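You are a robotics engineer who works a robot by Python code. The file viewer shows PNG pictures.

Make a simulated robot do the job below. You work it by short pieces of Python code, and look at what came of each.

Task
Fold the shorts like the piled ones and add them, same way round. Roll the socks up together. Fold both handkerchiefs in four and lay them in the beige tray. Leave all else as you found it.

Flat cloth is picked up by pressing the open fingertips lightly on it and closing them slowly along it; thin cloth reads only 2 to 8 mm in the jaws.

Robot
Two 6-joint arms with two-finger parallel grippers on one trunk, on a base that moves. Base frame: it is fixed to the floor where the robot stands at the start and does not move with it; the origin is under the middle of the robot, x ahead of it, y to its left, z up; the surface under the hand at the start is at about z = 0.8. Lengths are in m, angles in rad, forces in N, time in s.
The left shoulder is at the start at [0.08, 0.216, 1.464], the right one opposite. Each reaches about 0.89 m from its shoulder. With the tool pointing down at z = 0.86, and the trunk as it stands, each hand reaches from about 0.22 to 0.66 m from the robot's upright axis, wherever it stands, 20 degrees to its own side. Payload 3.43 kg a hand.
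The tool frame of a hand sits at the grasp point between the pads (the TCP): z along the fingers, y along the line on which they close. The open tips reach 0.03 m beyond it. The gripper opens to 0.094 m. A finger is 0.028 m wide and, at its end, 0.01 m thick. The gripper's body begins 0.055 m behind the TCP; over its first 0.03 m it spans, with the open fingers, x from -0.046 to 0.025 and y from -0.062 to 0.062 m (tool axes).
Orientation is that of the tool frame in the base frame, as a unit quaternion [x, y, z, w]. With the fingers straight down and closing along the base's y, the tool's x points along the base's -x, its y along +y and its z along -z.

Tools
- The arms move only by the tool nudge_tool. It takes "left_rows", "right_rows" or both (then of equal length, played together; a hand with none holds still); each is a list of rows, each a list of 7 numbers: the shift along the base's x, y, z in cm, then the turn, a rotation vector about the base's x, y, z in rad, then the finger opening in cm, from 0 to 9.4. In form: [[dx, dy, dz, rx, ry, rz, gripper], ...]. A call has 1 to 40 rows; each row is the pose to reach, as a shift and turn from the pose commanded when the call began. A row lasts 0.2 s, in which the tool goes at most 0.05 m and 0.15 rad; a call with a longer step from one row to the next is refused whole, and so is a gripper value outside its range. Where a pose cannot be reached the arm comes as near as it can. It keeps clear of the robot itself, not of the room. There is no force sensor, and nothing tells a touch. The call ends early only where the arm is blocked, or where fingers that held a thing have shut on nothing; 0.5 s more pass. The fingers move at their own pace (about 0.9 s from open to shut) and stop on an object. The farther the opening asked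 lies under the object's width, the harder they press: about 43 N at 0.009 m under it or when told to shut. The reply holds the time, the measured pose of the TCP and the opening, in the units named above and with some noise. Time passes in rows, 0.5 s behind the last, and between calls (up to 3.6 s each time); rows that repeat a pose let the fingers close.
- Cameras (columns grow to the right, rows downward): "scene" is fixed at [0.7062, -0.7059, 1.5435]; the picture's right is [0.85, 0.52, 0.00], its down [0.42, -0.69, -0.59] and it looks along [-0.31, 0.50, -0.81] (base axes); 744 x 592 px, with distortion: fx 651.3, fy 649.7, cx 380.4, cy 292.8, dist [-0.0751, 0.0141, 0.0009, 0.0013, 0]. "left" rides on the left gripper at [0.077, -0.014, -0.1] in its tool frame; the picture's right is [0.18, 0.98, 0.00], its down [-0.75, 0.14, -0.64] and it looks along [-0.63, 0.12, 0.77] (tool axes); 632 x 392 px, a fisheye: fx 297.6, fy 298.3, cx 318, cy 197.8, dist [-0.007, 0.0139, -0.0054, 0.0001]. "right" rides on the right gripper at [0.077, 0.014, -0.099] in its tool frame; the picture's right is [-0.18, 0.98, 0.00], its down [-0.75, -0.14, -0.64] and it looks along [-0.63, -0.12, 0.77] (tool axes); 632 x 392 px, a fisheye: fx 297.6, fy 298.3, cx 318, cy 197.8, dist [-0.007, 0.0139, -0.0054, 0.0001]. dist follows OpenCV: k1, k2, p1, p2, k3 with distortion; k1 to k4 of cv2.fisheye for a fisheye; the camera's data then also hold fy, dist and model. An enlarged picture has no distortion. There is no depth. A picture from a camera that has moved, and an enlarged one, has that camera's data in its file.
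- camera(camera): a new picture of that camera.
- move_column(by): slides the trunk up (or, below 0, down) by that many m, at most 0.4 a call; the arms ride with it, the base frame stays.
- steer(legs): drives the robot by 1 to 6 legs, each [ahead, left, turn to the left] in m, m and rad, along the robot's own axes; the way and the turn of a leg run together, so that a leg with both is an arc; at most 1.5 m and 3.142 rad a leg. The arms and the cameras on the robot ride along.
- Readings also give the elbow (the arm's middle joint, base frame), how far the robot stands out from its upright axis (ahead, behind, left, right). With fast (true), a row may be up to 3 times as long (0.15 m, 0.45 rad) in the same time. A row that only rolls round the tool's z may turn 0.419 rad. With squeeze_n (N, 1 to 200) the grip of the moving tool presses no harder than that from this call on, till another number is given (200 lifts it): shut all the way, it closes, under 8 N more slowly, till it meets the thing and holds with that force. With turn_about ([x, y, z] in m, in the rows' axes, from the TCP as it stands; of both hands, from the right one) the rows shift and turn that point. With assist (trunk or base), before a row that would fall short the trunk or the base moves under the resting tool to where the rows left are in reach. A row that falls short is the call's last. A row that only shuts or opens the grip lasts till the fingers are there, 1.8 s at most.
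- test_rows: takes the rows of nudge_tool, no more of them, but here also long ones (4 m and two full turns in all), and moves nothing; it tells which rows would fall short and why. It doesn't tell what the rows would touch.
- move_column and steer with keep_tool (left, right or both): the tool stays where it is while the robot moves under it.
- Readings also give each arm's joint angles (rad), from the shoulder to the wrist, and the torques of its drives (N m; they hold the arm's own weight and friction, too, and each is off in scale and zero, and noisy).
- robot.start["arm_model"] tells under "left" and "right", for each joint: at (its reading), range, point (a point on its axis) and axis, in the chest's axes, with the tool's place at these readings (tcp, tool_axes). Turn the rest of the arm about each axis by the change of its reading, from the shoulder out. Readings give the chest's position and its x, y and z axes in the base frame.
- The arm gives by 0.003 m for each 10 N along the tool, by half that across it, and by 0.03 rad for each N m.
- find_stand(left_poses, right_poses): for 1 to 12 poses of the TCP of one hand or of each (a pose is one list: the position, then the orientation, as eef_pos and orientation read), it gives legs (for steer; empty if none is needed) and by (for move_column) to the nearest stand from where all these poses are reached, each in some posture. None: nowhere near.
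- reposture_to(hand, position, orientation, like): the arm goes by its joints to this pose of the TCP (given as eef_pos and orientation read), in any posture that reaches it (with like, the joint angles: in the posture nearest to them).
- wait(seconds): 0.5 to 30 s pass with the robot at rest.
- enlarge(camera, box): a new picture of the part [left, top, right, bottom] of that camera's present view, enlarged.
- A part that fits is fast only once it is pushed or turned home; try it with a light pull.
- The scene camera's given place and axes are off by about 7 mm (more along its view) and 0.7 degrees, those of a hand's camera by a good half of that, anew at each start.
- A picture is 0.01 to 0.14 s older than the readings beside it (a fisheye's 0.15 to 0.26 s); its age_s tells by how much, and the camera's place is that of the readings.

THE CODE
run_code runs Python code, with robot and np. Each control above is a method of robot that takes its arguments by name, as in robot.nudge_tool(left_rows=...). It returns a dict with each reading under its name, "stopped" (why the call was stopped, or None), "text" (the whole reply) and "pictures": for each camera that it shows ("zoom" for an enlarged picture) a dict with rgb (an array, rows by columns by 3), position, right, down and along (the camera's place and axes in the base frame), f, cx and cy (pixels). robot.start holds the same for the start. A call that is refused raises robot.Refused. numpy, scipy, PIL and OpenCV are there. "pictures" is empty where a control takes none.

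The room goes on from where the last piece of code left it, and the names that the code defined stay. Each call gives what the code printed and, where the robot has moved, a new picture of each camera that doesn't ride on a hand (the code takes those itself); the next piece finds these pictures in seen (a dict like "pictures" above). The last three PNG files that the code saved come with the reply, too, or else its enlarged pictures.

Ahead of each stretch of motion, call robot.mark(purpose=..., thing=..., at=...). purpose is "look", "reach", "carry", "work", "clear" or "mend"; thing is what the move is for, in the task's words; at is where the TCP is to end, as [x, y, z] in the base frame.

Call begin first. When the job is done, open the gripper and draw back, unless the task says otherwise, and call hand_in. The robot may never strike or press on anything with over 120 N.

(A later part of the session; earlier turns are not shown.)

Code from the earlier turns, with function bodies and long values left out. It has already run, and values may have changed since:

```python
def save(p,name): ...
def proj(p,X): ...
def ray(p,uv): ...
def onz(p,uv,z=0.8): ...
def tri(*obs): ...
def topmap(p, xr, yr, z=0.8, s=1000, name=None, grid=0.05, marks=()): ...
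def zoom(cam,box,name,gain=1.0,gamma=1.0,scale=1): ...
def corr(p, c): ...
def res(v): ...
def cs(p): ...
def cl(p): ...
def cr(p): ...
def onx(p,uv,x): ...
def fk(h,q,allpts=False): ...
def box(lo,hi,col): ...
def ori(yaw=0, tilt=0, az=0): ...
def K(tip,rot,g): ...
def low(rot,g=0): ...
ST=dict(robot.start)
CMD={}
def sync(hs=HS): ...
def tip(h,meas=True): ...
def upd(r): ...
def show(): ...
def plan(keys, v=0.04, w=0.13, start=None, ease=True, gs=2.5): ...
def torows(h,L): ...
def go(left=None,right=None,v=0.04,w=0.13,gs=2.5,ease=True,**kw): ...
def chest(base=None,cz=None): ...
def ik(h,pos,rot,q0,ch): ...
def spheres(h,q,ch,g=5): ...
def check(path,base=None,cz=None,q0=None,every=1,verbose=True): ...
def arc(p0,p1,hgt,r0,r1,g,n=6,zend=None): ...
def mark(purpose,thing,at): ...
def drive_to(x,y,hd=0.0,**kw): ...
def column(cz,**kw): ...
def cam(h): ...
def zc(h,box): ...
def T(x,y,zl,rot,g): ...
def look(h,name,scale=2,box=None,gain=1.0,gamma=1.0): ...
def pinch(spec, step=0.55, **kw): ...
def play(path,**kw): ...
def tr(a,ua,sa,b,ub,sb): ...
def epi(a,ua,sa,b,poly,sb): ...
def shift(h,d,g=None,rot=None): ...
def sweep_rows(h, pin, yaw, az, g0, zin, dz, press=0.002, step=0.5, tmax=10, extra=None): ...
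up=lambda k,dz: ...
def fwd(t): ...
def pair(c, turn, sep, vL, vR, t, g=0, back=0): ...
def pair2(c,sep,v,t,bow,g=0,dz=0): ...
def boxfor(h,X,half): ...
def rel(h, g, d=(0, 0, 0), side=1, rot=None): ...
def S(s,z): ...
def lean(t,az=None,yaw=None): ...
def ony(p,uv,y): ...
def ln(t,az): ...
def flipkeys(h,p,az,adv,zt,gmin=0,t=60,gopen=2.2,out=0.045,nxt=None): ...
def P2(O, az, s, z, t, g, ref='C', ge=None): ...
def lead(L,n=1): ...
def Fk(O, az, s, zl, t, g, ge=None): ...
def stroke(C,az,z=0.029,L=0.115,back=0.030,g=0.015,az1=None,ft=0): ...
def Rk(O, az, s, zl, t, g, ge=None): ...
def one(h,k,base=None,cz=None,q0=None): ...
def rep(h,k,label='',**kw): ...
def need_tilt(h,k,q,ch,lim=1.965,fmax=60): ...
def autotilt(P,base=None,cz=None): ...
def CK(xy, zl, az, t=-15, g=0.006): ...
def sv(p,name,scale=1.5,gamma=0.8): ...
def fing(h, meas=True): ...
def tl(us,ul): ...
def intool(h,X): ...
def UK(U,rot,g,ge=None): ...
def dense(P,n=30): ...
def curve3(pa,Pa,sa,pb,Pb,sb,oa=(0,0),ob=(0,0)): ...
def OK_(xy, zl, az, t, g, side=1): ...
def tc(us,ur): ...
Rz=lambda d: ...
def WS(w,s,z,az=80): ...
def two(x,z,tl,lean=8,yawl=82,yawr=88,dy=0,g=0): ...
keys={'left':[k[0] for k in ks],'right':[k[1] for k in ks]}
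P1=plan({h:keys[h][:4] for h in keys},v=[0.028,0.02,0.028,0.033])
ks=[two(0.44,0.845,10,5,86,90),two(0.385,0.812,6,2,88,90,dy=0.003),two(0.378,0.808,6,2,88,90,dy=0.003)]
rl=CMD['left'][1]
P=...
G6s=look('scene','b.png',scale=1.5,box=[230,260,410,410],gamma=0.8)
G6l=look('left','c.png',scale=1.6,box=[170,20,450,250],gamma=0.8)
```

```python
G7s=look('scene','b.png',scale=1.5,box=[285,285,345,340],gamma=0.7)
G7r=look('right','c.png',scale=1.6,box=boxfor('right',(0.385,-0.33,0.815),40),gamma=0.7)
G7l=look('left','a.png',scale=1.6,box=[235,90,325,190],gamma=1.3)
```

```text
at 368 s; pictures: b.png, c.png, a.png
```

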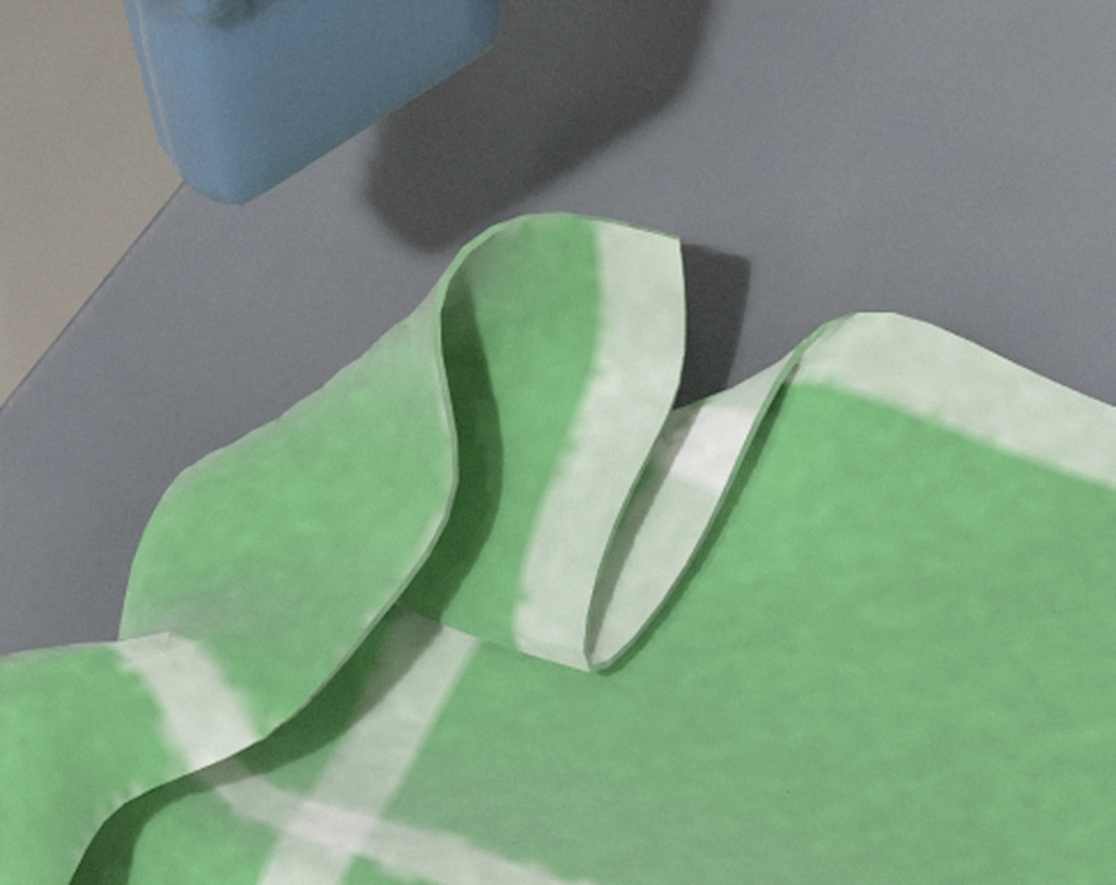

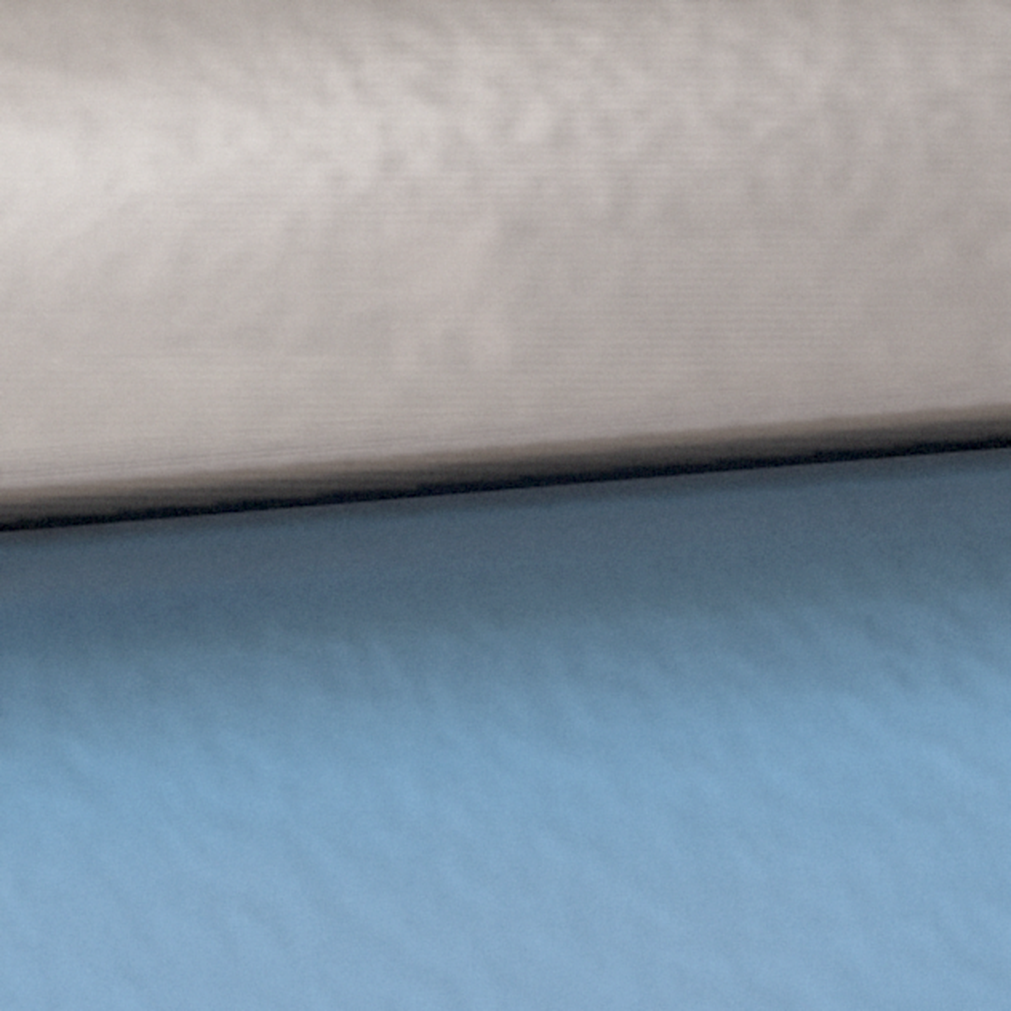

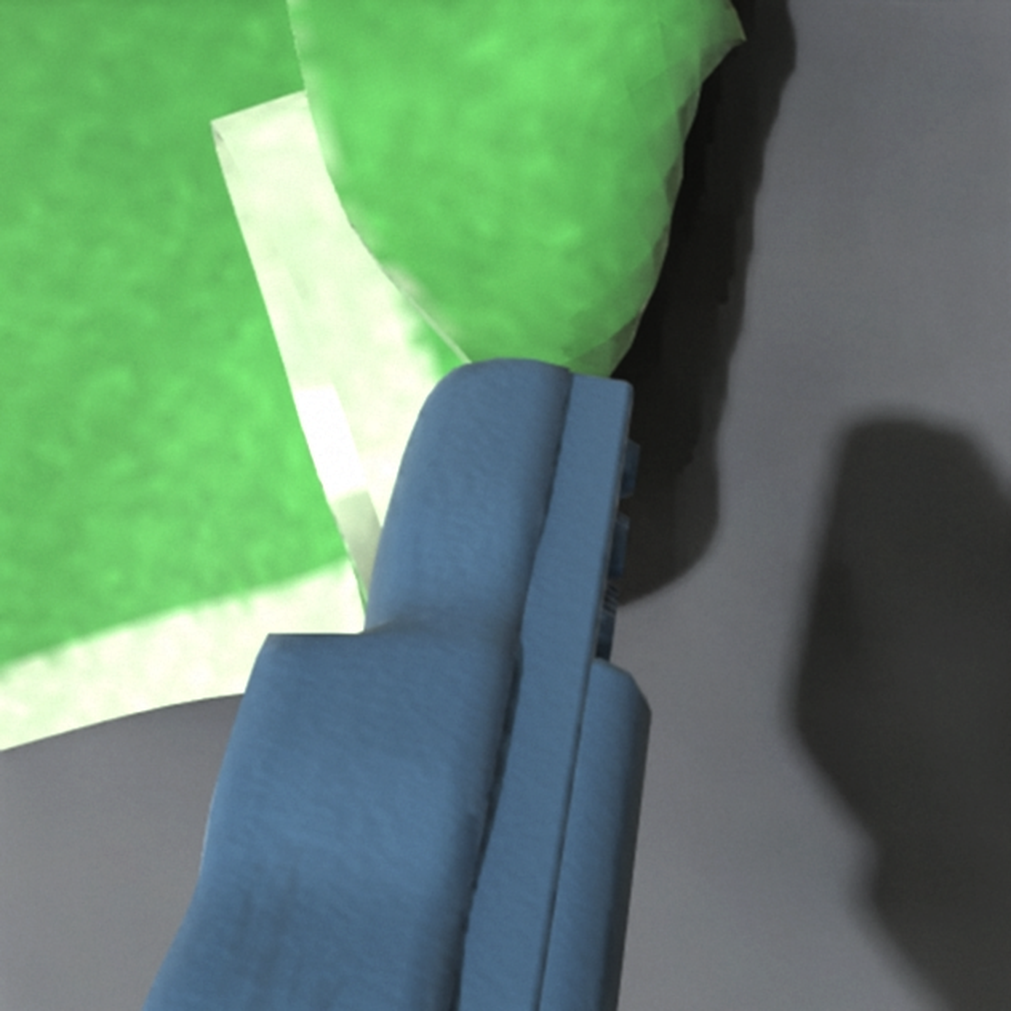

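```python
t=tip('left'); r=CMD['left'][1]; g=ST['left_opening']+0.003
for sx in(1,-1):
    X=t+r.apply([sx*0.014,-g/2,0]); print((proj(G7s,X)*1.5).round(0),(proj(G7l,X)*1.6).round(0))
print('fold',tr(G7s,(595,668),1.5,G7l,(213,122),1.6))
Bp=onz(G7s,np.array([680,240])/1.5,0.82); print(Bp, onz(G7s,np.array([540,215])/1.5,0.82), onz(G7s,np.array([860,315])/1.5,0.803))
rB=ori(0,48,270)
pre=K((Bp[0]-0.008,Bp[1]+0.030,0.832),rB,2.4)
P=plan({'left':[K((0.365,-0.295,0.86),ori(35,24,270),2.8),pre]},v=0.03); check(P,every=4)
mark('reach','green handkerchief',K((Bp[0]-0.008,Bp[1]-0.018,0.82),rB,2.4)[0])
print(play(P)); show()
G8s=look('scene','b.png',scale=1.5,box=[285,265,365,340],gamma=0.7)
G8l=look('left','a.png',scale=1.6,box=[200,40,400,220],gamma=1.0)
```

```text
[156. 227.] [586. 344.]
[440.  46.] [529. 811.]
fold (array([ 0.3997, -0.351 ,  0.8079]), np.float64(0.002))
[ 0.3869 -0.3154  0.82  ] [ 0.3753 -0.3194  0.82  ] [ 0.397  -0.3048  0.803 ]
 0 | l [-0.23 -0.31  1.87  0.02 -1.49  1.41] e0.000 wall0.402 sill0.40 tab0.132 | gap 0.095
 4 | l [ 0.16 -0.29  1.82  0.32 -1.55  0.61] e0.000 wall0.401 sill0.42 tab0.123 | gap 0.184
 8 | l [ 0.40 -0.20  1.64  0.56 -1.64 -0.04] e0.000 wall0.398 sill0.44 tab0.095 | gap 0.207
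12 | l [ 0.52 -0.04  1.29  0.71 -1.70 -0.58] e0.000 wall0.384 sill0.46 tab0.048 | gap 0.221
True
left tip [ 0.3789 -0.2867  0.8326] err mm [-0.  -1.3  0.6] rot 0.007 open 0.0237 q [0.518, -0.044, 0.0, 1.29, 0.716, -1.703, -0.586] tau [-0.95, 5.81, 1.11, 7.42, 0.73, -0.39, 0.11]
right tip [ 0.378  -0.5568  0.8076] err mm [-0.  -1.8 -0.4] rot 0.005 open 0.0018 q [-0.475, -0.18, 0.0, 1.597, -0.002, -1.297, -1.108] tau [0.08, 4.03, -0.15, 4.5, -0.01, 0.25, -0.18]
t 371.3 base [0.0248, -0.4767, -0.015] chest [0.0252, -0.4774, 1.4893]
at 371 s; pictures: scene, b.png, a.png
```

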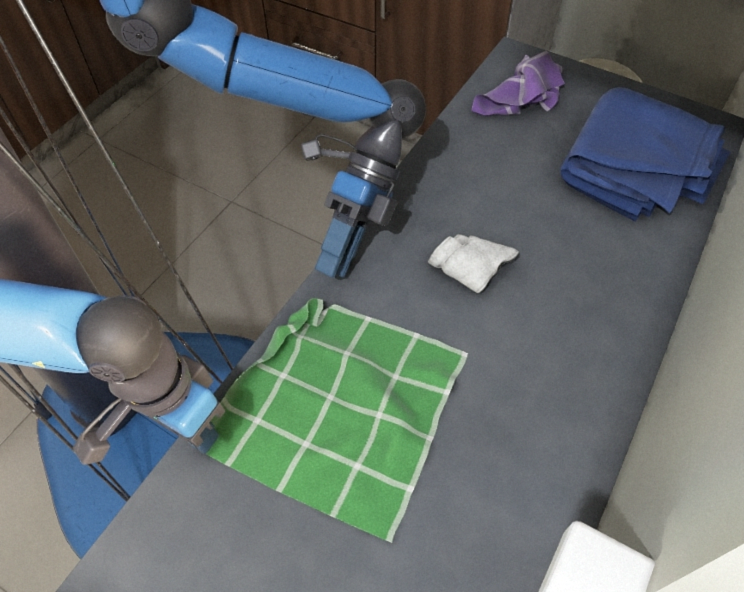

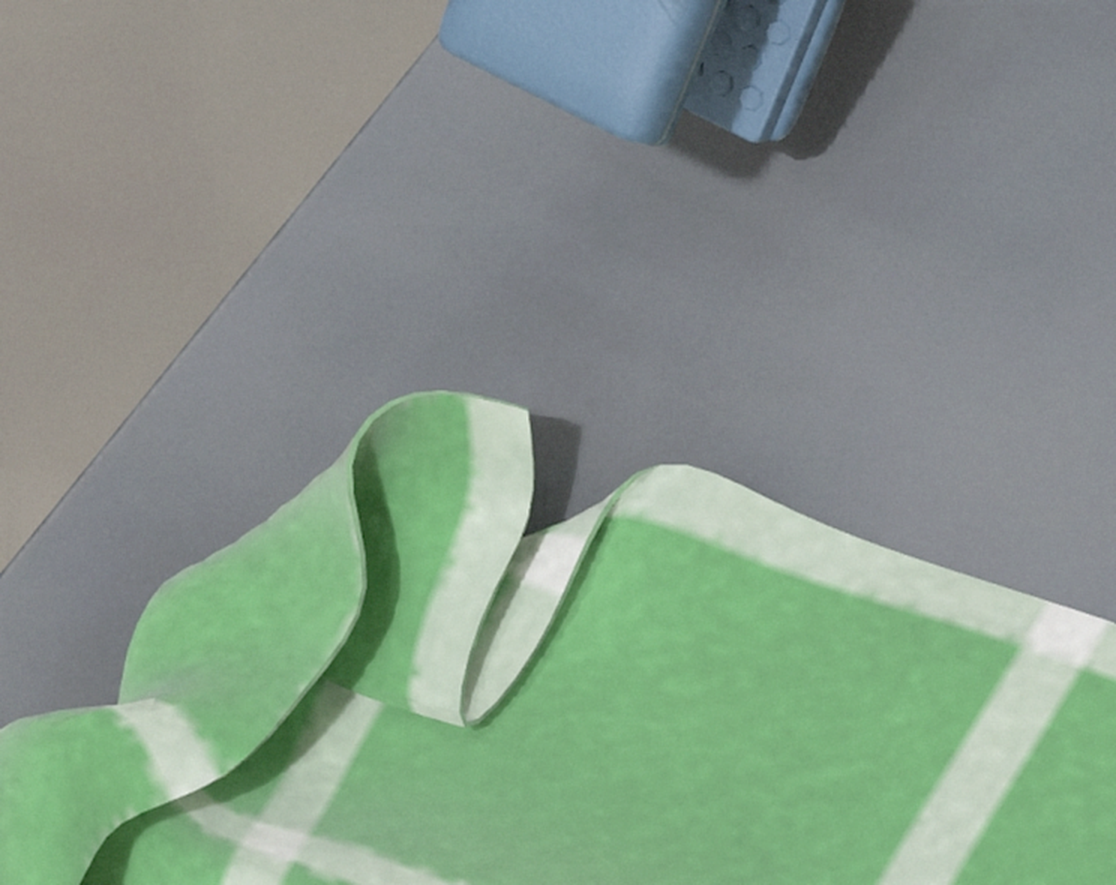

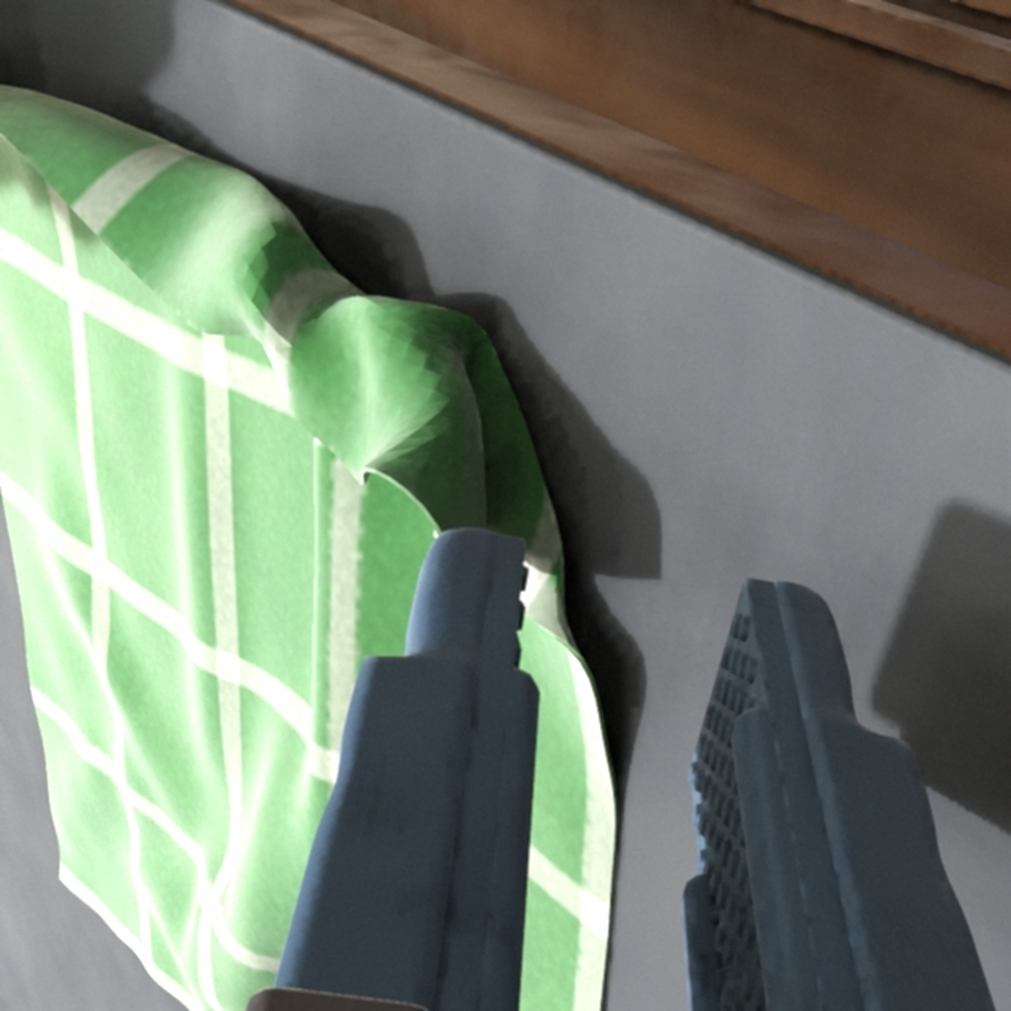

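```python
t=tip('left'); r=CMD['left'][1]; g=ST['left_opening']+0.003
for sx in(1,-1):
    for sy in (1,-1):
        X=t+r.apply([sx*0.014,sy*g/2,0]); print(sx,sy,X.round(4),(proj(G8s,X)*1.5).round(0),(proj(G8l,X)*1.6).round(0))
sh_s=onz(G8s,np.array([580,428])/1.5,0.8); sh_l=onz(G8l,(np.array([660,577])-(8,12))/1.6,0.8); print('shadow',sh_s,sh_l)
for z in (0.815,0.82,0.825,0.83,0.835):
    X=onz(G8s,np.array([528,410])/1.5,z)+(sh_l-sh_s); X2=onz(G8s,np.array([440,392])/1.5,z)+(sh_l-sh_s); print(X.round(4),(proj(G8l,X)*1.6+(8,12)).round(0),(proj(G8l,X2)*1.6+(8,12)).round(0))
os8=proj(G8s,sh_s)*1.5-proj(G8s,sh_l)*1.5; print(os8)
print(curve3(G8l,[(362,482),(372,471),(400,485),(425,512),(438,537)],1.6,G8s,[(362,600),(362,540),(352,470),(365,425),(400,398),(440,392),(480,398),(528,410)],1.5,(8,12),os8))
```

```text
1 1 [ 0.3649 -0.2778  0.8227] [551.  96.] [743. 574.]
1 -1 [ 0.3649 -0.2957  0.8425] [454.  99.] [502. 533.]
-1 1 [ 0.3929 -0.2778  0.8227] [750. 195.] [688. 776.]
-1 -1 [ 0.3929 -0.2957  0.8425] [657. 200.] [473. 744.]
shadow [ 0.3843 -0.3035  0.8   ] [ 0.3851 -0.3105  0.8   ]
[ 0.3851 -0.3196  0.815 ] [539. 567.] [535. 489.]
[ 0.3873 -0.3223  0.82  ] [498. 580.] [492. 502.]
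[ 0.3895 -0.325   0.825 ] [455. 592.] [449. 515.]
[ 0.3917 -0.3277  0.83  ] [413. 604.] [406. 528.]
[ 0.3939 -0.3304  0.835 ] [371. 617.] [362. 541.]
[ 27.3398 -44.9358]
[[ 0.3783 -0.3387  0.832   0.      0.455 ]
 [ 0.3774 -0.3394  0.83    0.      0.4076]
 [ 0.3774 -0.3345  0.8288  0.      0.5261]
 [ 0.3795 -0.3302  0.8275  0.      0.6635]
 [ 0.3823 -0.328   0.8266  0.      0.7773]]
at 371 s; pictures: none, as the robot has not moved
```

```python
import inspect
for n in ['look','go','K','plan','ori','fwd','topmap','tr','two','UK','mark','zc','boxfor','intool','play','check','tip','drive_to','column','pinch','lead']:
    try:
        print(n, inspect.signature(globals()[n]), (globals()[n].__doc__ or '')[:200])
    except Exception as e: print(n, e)
show()
pl=look('left','a.png',2)
pr=look('right','b.png',2)
ps=look('scene','c.png',1.5)
```

```text
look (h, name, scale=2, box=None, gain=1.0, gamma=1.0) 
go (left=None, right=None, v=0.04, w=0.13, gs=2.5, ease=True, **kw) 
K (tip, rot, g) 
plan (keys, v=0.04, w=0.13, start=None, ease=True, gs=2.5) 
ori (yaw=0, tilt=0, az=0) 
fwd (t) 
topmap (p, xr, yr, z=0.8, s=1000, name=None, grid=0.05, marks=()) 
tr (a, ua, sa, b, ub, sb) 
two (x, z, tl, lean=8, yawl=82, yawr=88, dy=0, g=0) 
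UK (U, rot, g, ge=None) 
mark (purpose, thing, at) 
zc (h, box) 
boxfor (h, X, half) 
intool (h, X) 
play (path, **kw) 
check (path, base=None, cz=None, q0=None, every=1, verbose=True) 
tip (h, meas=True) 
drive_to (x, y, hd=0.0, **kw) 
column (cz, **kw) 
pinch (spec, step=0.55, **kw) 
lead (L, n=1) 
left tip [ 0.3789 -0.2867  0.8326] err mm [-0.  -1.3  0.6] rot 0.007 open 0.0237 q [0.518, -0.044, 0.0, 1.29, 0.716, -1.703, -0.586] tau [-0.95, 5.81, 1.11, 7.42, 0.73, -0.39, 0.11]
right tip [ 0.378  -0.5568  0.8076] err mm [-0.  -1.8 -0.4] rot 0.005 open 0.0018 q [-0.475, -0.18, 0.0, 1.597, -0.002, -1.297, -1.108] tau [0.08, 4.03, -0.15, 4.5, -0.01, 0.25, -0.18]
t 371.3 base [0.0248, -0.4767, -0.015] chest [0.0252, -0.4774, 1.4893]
at 371 s; pictures: a.png, b.png, c.png
```

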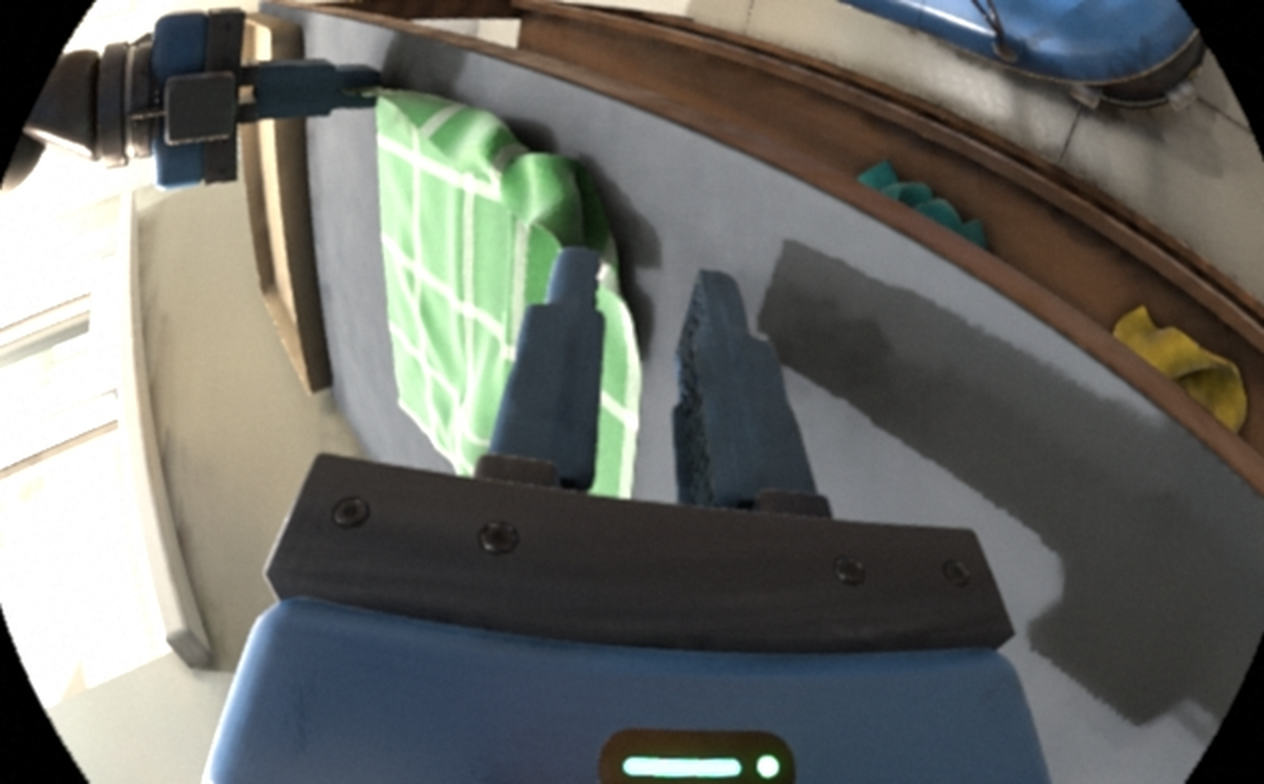

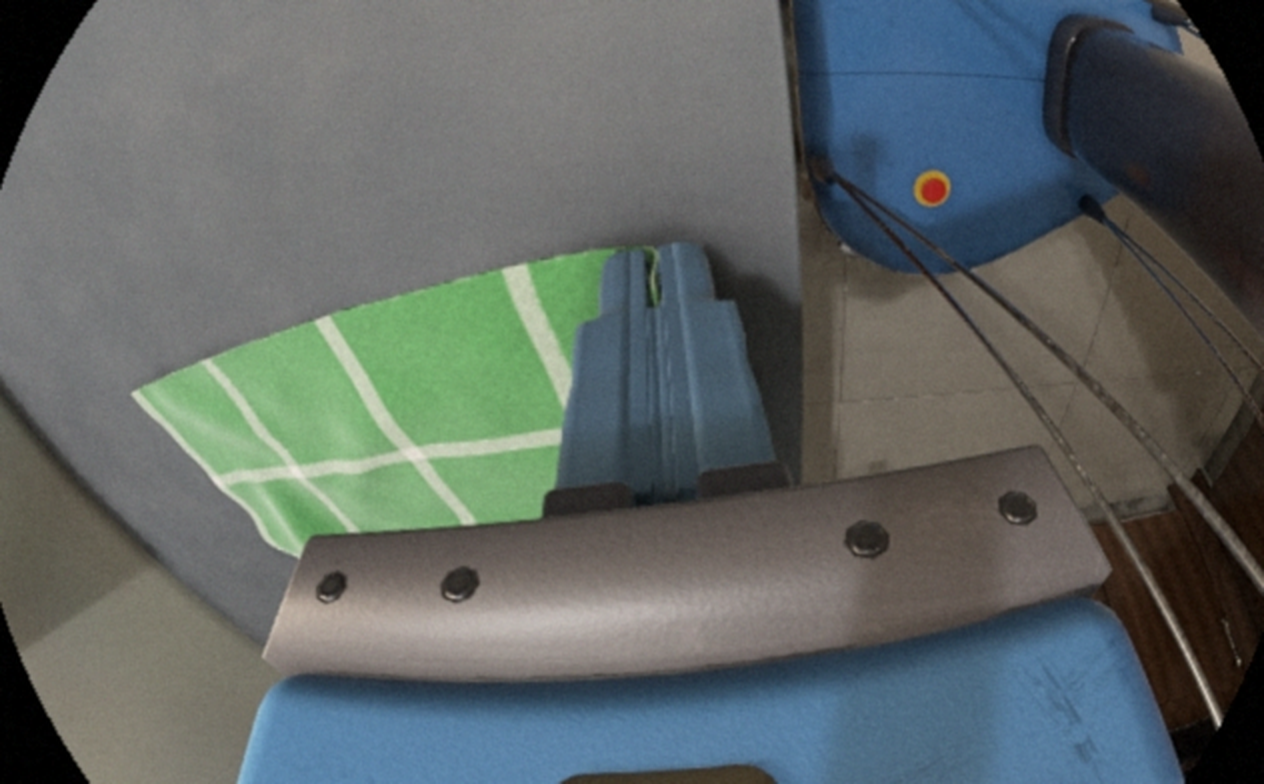

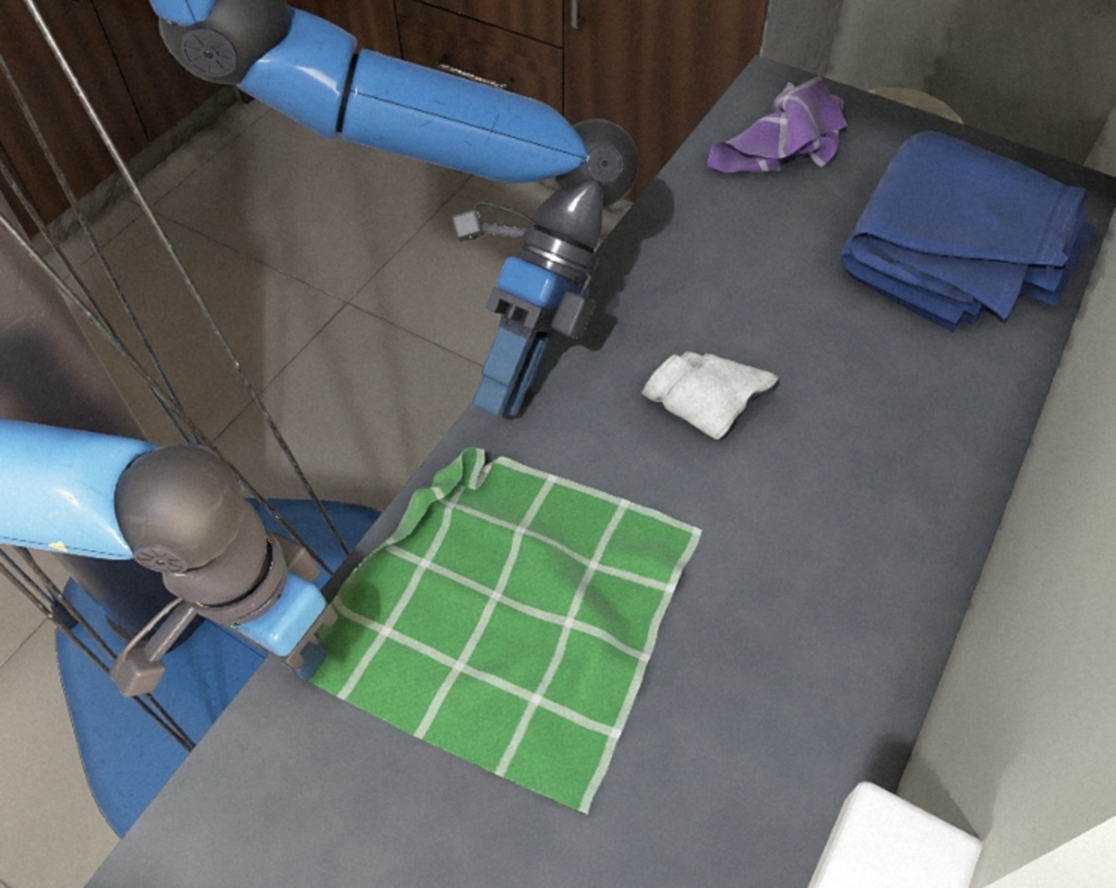

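```python
Bt=np.array([0.388,-0.323,0.822])
zl=zc('left',boxfor('left',Bt,60)); sv(zl['rgb'],'a.png') if False else None
from PIL import Image, ImageDraw
def sav(p,name,marks=(),s=1.0,gain=1.0):
    im=Image.fromarray(np.clip(p['rgb']*gain,0,255).astype(np.uint8))
    if s!=1: im=im.resize((int(im.width*s),int(im.height*s)),Image.BICUBIC)
    d=ImageDraw.Draw(im)
    for X in marks:
        u=np.array(proj(p,np.array(X))).ravel()*s
        d.ellipse([u[0]-3,u[1]-3,u[0]+3,u[1]+3],outline=(255,0,0))
    im.save(name); return im.size
print(sav(zl,'a.png',[Bt,(0.382,-0.328,0.827),(0.377,-0.339,0.83),(0.40,-0.351,0.808)],1.5))
zs=zc('scene',boxfor('scene',Bt+[0,0.007,0],60))
print(sav(zs,'b.png',[Bt+[0,0.007,0]],1.5))
rB=ori(0,48,270); print(rB.as_matrix().round(3))
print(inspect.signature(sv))
```

```text
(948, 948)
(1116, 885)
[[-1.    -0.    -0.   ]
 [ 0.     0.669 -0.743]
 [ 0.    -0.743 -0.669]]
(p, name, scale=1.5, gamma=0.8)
at 371 s; pictures: a.png, b.png
```

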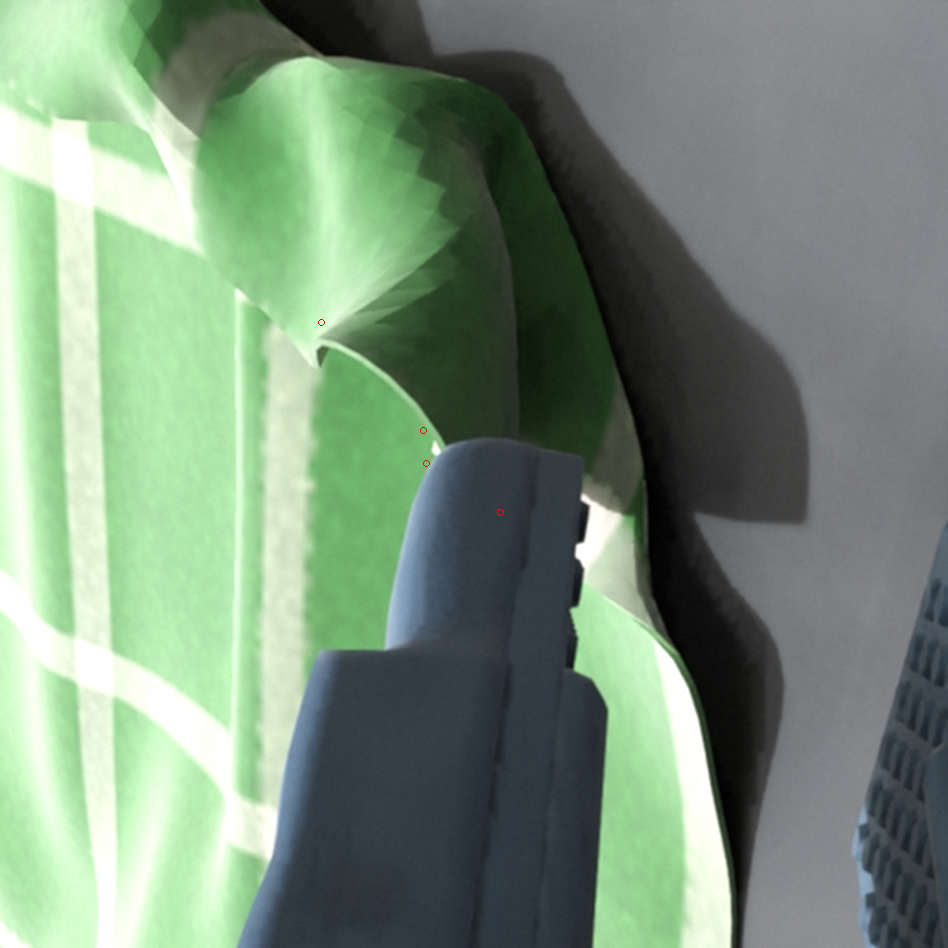

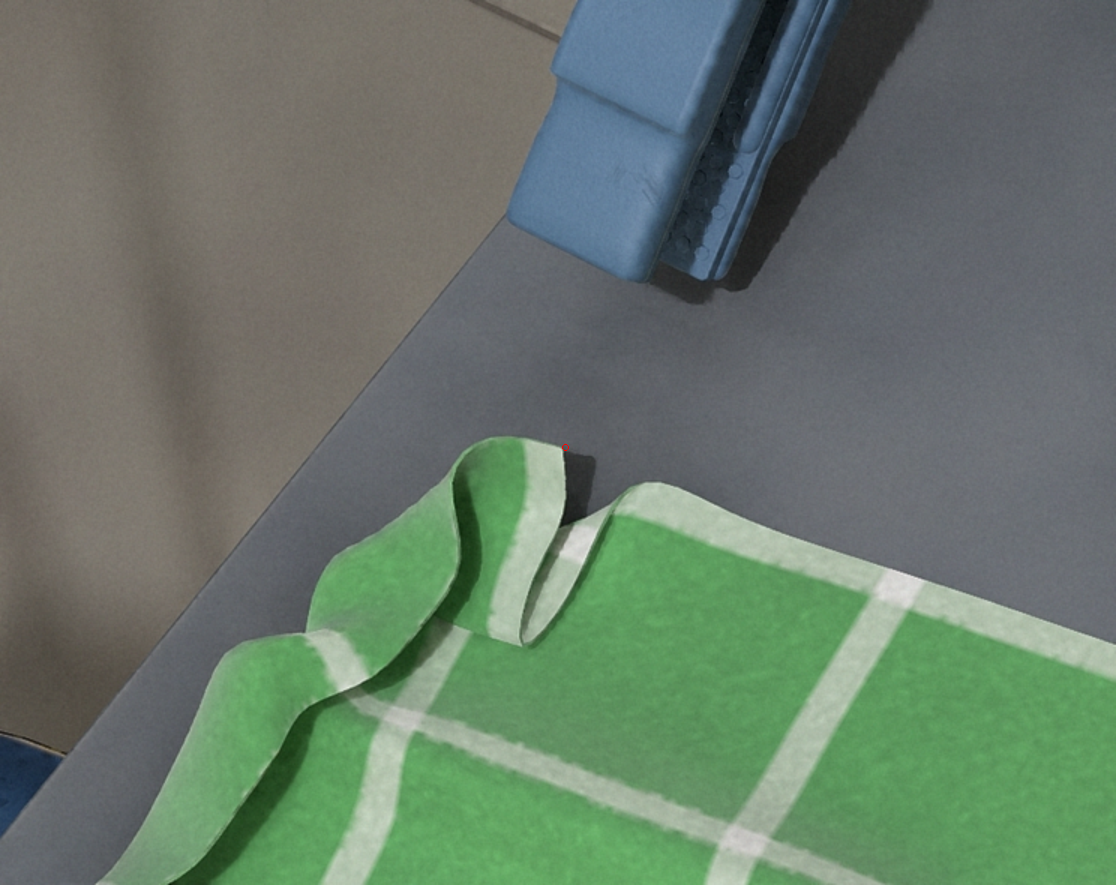

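```python
n_=np.array([0.68,-0.08,0.74])
best=max(range(0,90,2),key=lambda yw:-(ori(yw,48,288).as_matrix()[:,1]@n_))
rB2=ori(best,48,288); M=rB2.as_matrix(); print(best,M.round(3))
Tc=np.array([0.3885,-0.339,0.8195])
for nm,X in dict(B=Bt,h1=(0.382,-0.328,0.827),h2=(0.377,-0.339,0.83),f=(0.40,-0.351,0.808)).items():
    print(nm,((np.array(X)-Tc)@M*1000).round(1))
g=0.02
low=min((Tc+M@np.array([sx*0.011,sy*(g/2+0.01),0]))[2] for sx in(-1,1) for sy in(-1,1)); print('low',low)
body=[Tc+M@np.array([x,y,z]) for x in(-0.046,0.025) for y in(-0.062,0.062) for z in(-0.085,-0.115)]
print(min(body,key=lambda p:p[2]))
pre=Tc-0.032*M[:,2]+[0,0.002,-0.001]
print(pre)
mark('reach','green handkerchief, near-left corner',Tc)
go(left=[K(pre,rB2,2.0)],v=0.02,w=0.13)
show()
zl=zc('left',boxfor('left',Bt,60)); sav(zl,'a.png',[Bt,(0.382,-0.328,0.827),(0.377,-0.339,0.83),(0.40,-0.351,0.808)],1.5)
zs=zc('scene',boxfor('scene',Bt+[0,0.007,0],60)); sav(zs,'b.png',[Bt+[0,0.007,0]],1.0)
```

```text
58 [[-0.596 -0.77   0.23 ]
 [-0.646  0.289 -0.707]
 [ 0.478 -0.569 -0.669]]
B [ -8.8   3.6 -13.1]
h1 [  0.4   3.9 -14.3]
h2 [11.9  2.9 -9.7]
f [-4.6 -5.8 18.8]
low 0.8028598335739935
[ 0.3487 -0.2313  0.8191]
[ 0.3812 -0.3144  0.8399]
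left tip [ 0.3813 -0.3159  0.8399] err mm [ 0.2 -1.5 -0. ] rot 0.001 open 0.0207 q [0.485, -0.227, 0.0, 1.494, 0.827, -1.482, 0.368] tau [-1.05, 2.97, 1.15, 7.92, 1.05, -0.29, 0.16]
right tip [ 0.378  -0.5568  0.8076] err mm [-0.  -1.8 -0.4] rot 0.005 open 0.0018 q [-0.475, -0.18, 0.0, 1.597, -0.002, -1.297, -1.108] tau [0.03, 3.7, -0.11, 4.67, -0.03, 0.22, -0.16]
t 373.3 base [0.0248, -0.4767, -0.015] chest [0.0252, -0.4774, 1.4893]
at 373 s; pictures: scene, a.png, b.png
```

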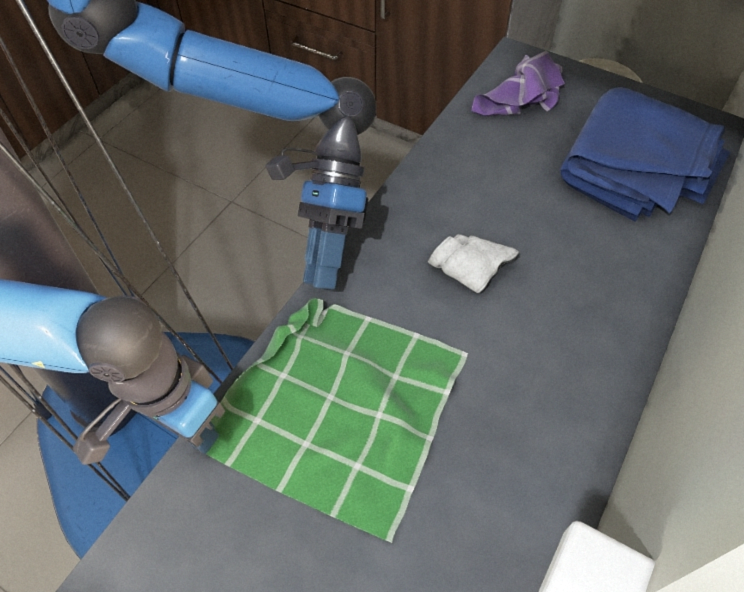

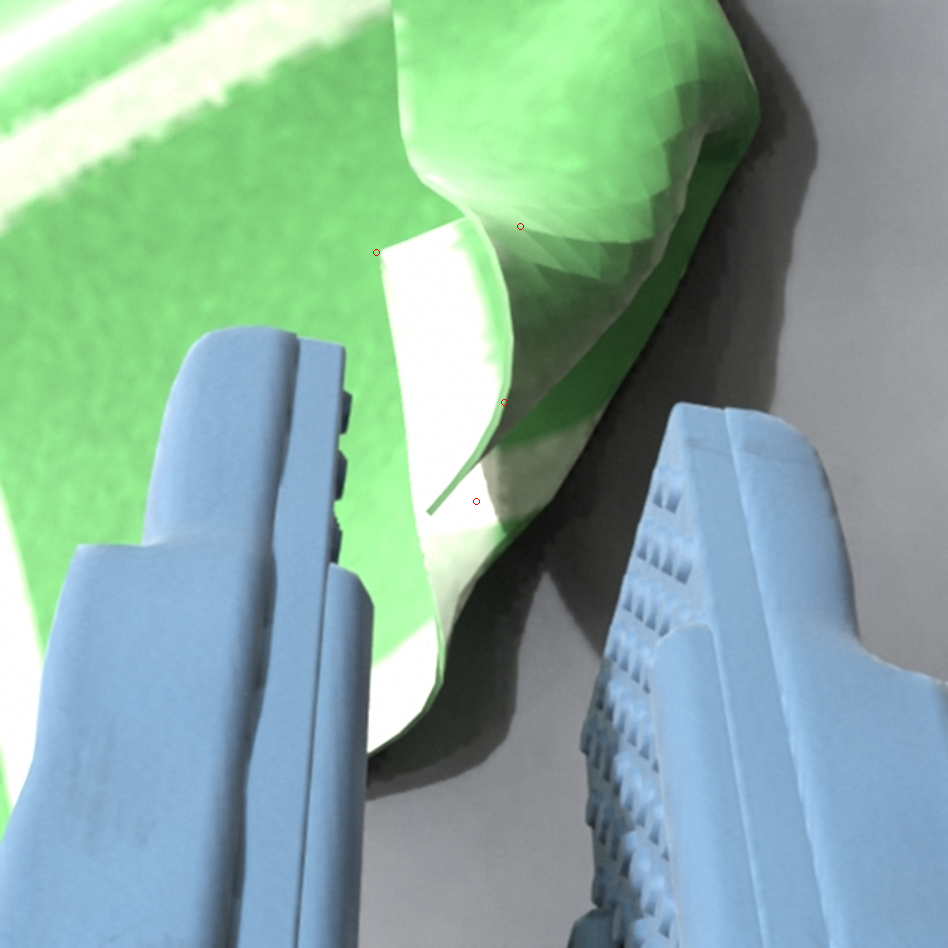

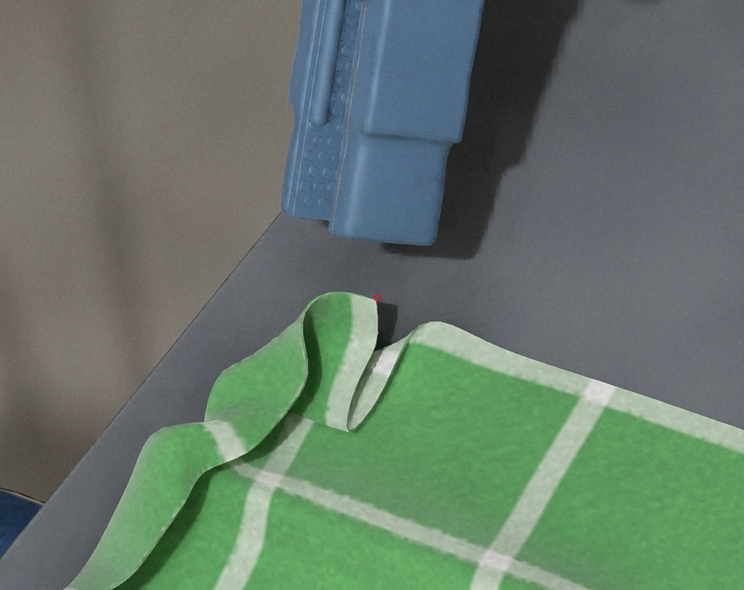

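```python
Tc2=Tc+0.002*M[:,2]+[0,0.0005,0.0005]
go(left=[K(Tc2,rB2,1.9)],v=0.012)
zl=zc('left',boxfor('left',Tc2,60)); sav(zl,'a.png',[],1.2)
zs=zc('scene',boxfor('scene',Bt+[0,0.007,0],60)); sav(zs,'b.png',[],1.0)
```

```text
at 375 s; pictures: scene, a.png, b.png
```

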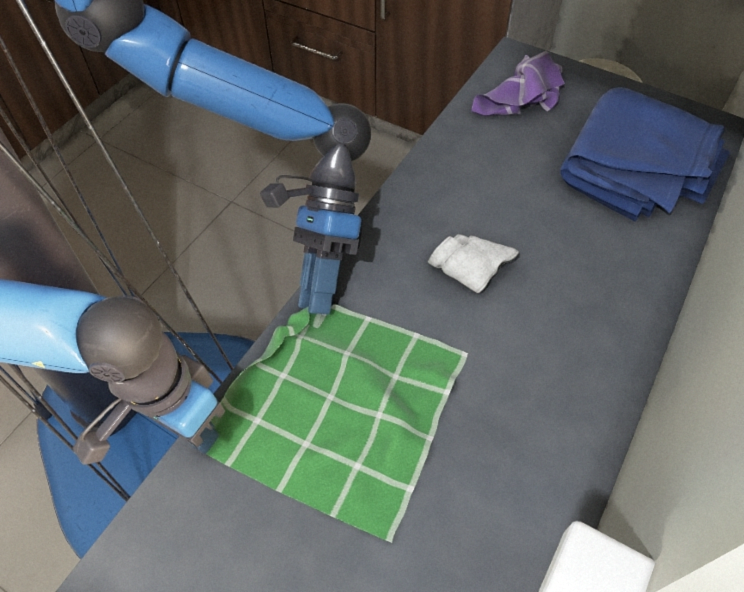

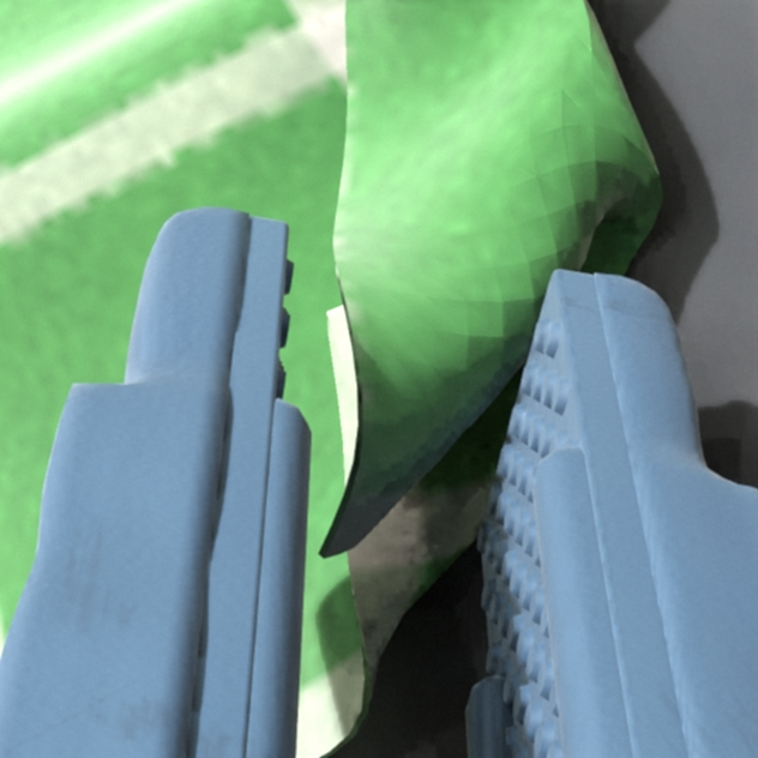

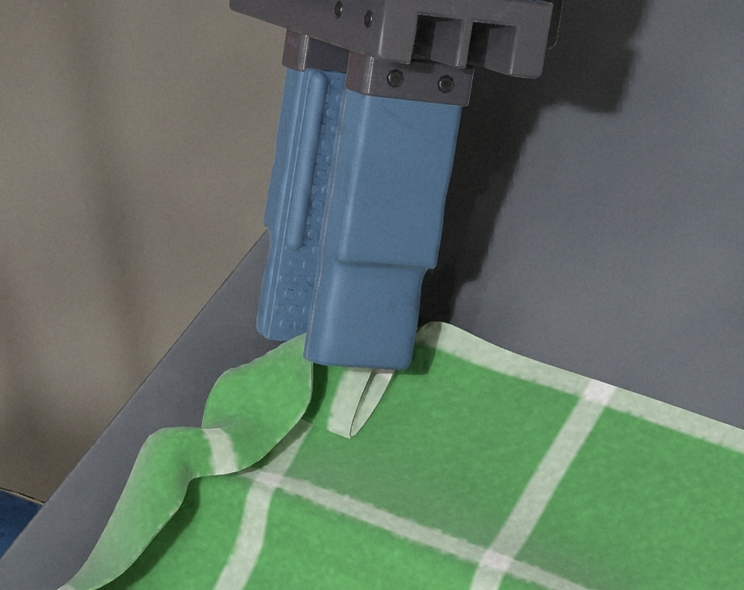

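```python
mark('work','green handkerchief',[0.375,-0.31,0.87])
Tc3=Tc2-0.003*M[:,1]
go(left=[K(Tc3,rB2,0.0),K(Tc3+[0,0,0.001],rB2,0.0)],v=0.012,gs=0.7)
show()
```

```text
left tip [ 0.3916 -0.3424  0.8213] err mm [ 0.3 -1.6 -0.1] rot 0.004 open 0.0073 q [0.37, -0.206, 0.0, 1.41, 0.86, -1.36, 0.393] tau [-1.0, 3.66, 1.29, 7.68, 0.94, -0.26, 0.1]
right tip [ 0.378  -0.5568  0.8077] err mm [-0.  -1.8 -0.3] rot 0.005 open 0.0018 q [-0.475, -0.18, 0.0, 1.597, -0.002, -1.297, -1.108] tau [0.15, 3.76, -0.11, 4.61, -0.02, 0.22, -0.17]
t 376.1 base [0.0248, -0.4767, -0.015] chest [0.0251, -0.4774, 1.4893]
at 376 s; pictures: scene
```

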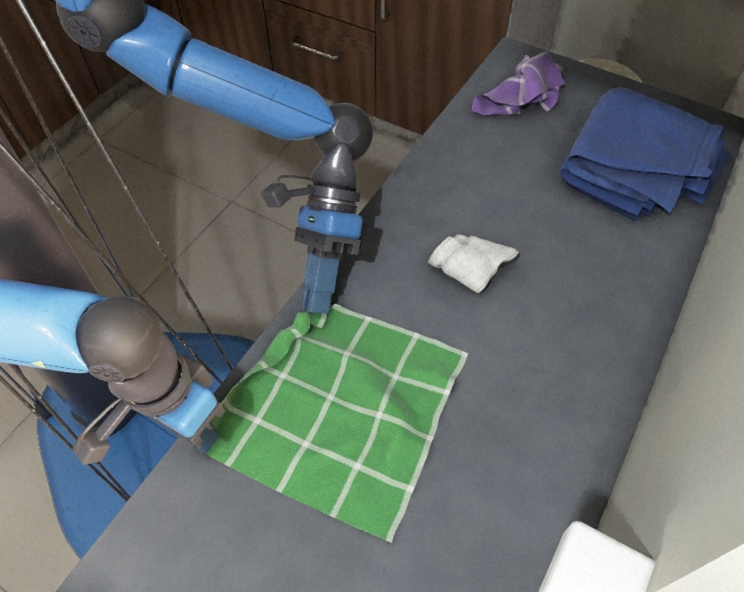

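```python
print('D by right cam',onz(pr,(134/2,392/2),0.801),'edge pts',[onz(pr,np.array(u)/2,0.801).round(4) for u in[(206,360),(322,317),(515,265)]])
ex=np.array([0.991,0.133,0]); ey=np.array([-0.133,0.991,0])
mL=np.array([0.450,-0.303,0.8]); mR=np.array([0.485,-0.563,0.8])
def HL(s,z,off=0.009): return mL+s*ex-off*ey+[0,0,z]
def HR(s,z,off=0.020): return mR+s*ex+off*ey+[0,0,z]
rL1=fwd(8)*ori(97,4,270); rR1=fwd(8)*ori(97,3,90)
P=plan(dict(left=[K(Tc3+[-0.006,0.006,0.025],ori(70,34,288),0),K(HL(-0.06,0.098,0.012),rL1,0)],
   right=[K(HR(-0.095,0.04),fwd(7)*ori(93,3,90),0),K(HR(-0.06,0.098),rR1,0)]),v=0.02,w=0.12)
play(P)
show()
pl=look('left','a.png',2); pr2=look('right','b.png',2)
zs=zc('scene',(180,230,500,560)); sav(zs,'c.png',[],1.3)
```

```text
D by right cam [ 0.6212 -0.5466  0.801 ] edge pts [array([ 0.5491, -0.5566,  0.801 ]), array([ 0.4783, -0.5652,  0.801 ]), array([ 0.4077, -0.5715,  0.801 ])]
left tip [ 0.3923 -0.325   0.8978] err mm [ 0.2 -2.1 -0.2] rot 0.008 open 0.0021 q [-0.169, -0.281, 0.0, 1.963, 0.044, -1.529, 1.864] tau [-0.12, 3.36, 0.99, 8.38, 0.17, 0.26, 0.04]
right tip [ 0.4226 -0.5528  0.8978] err mm [-0.2 -1.6 -0.2] rot 0.002 open 0.0018 q [-0.431, -0.115, 0.0, 1.819, -0.007, -1.555, -1.276] tau [0.55, 4.85, -0.04, 5.1, -0.03, 0.24, -0.25]
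t 378.4 base [0.0248, -0.4767, -0.015] chest [0.0255, -0.4774, 1.4893]
at 378 s; pictures: scene, a.png, b.png, c.png
```

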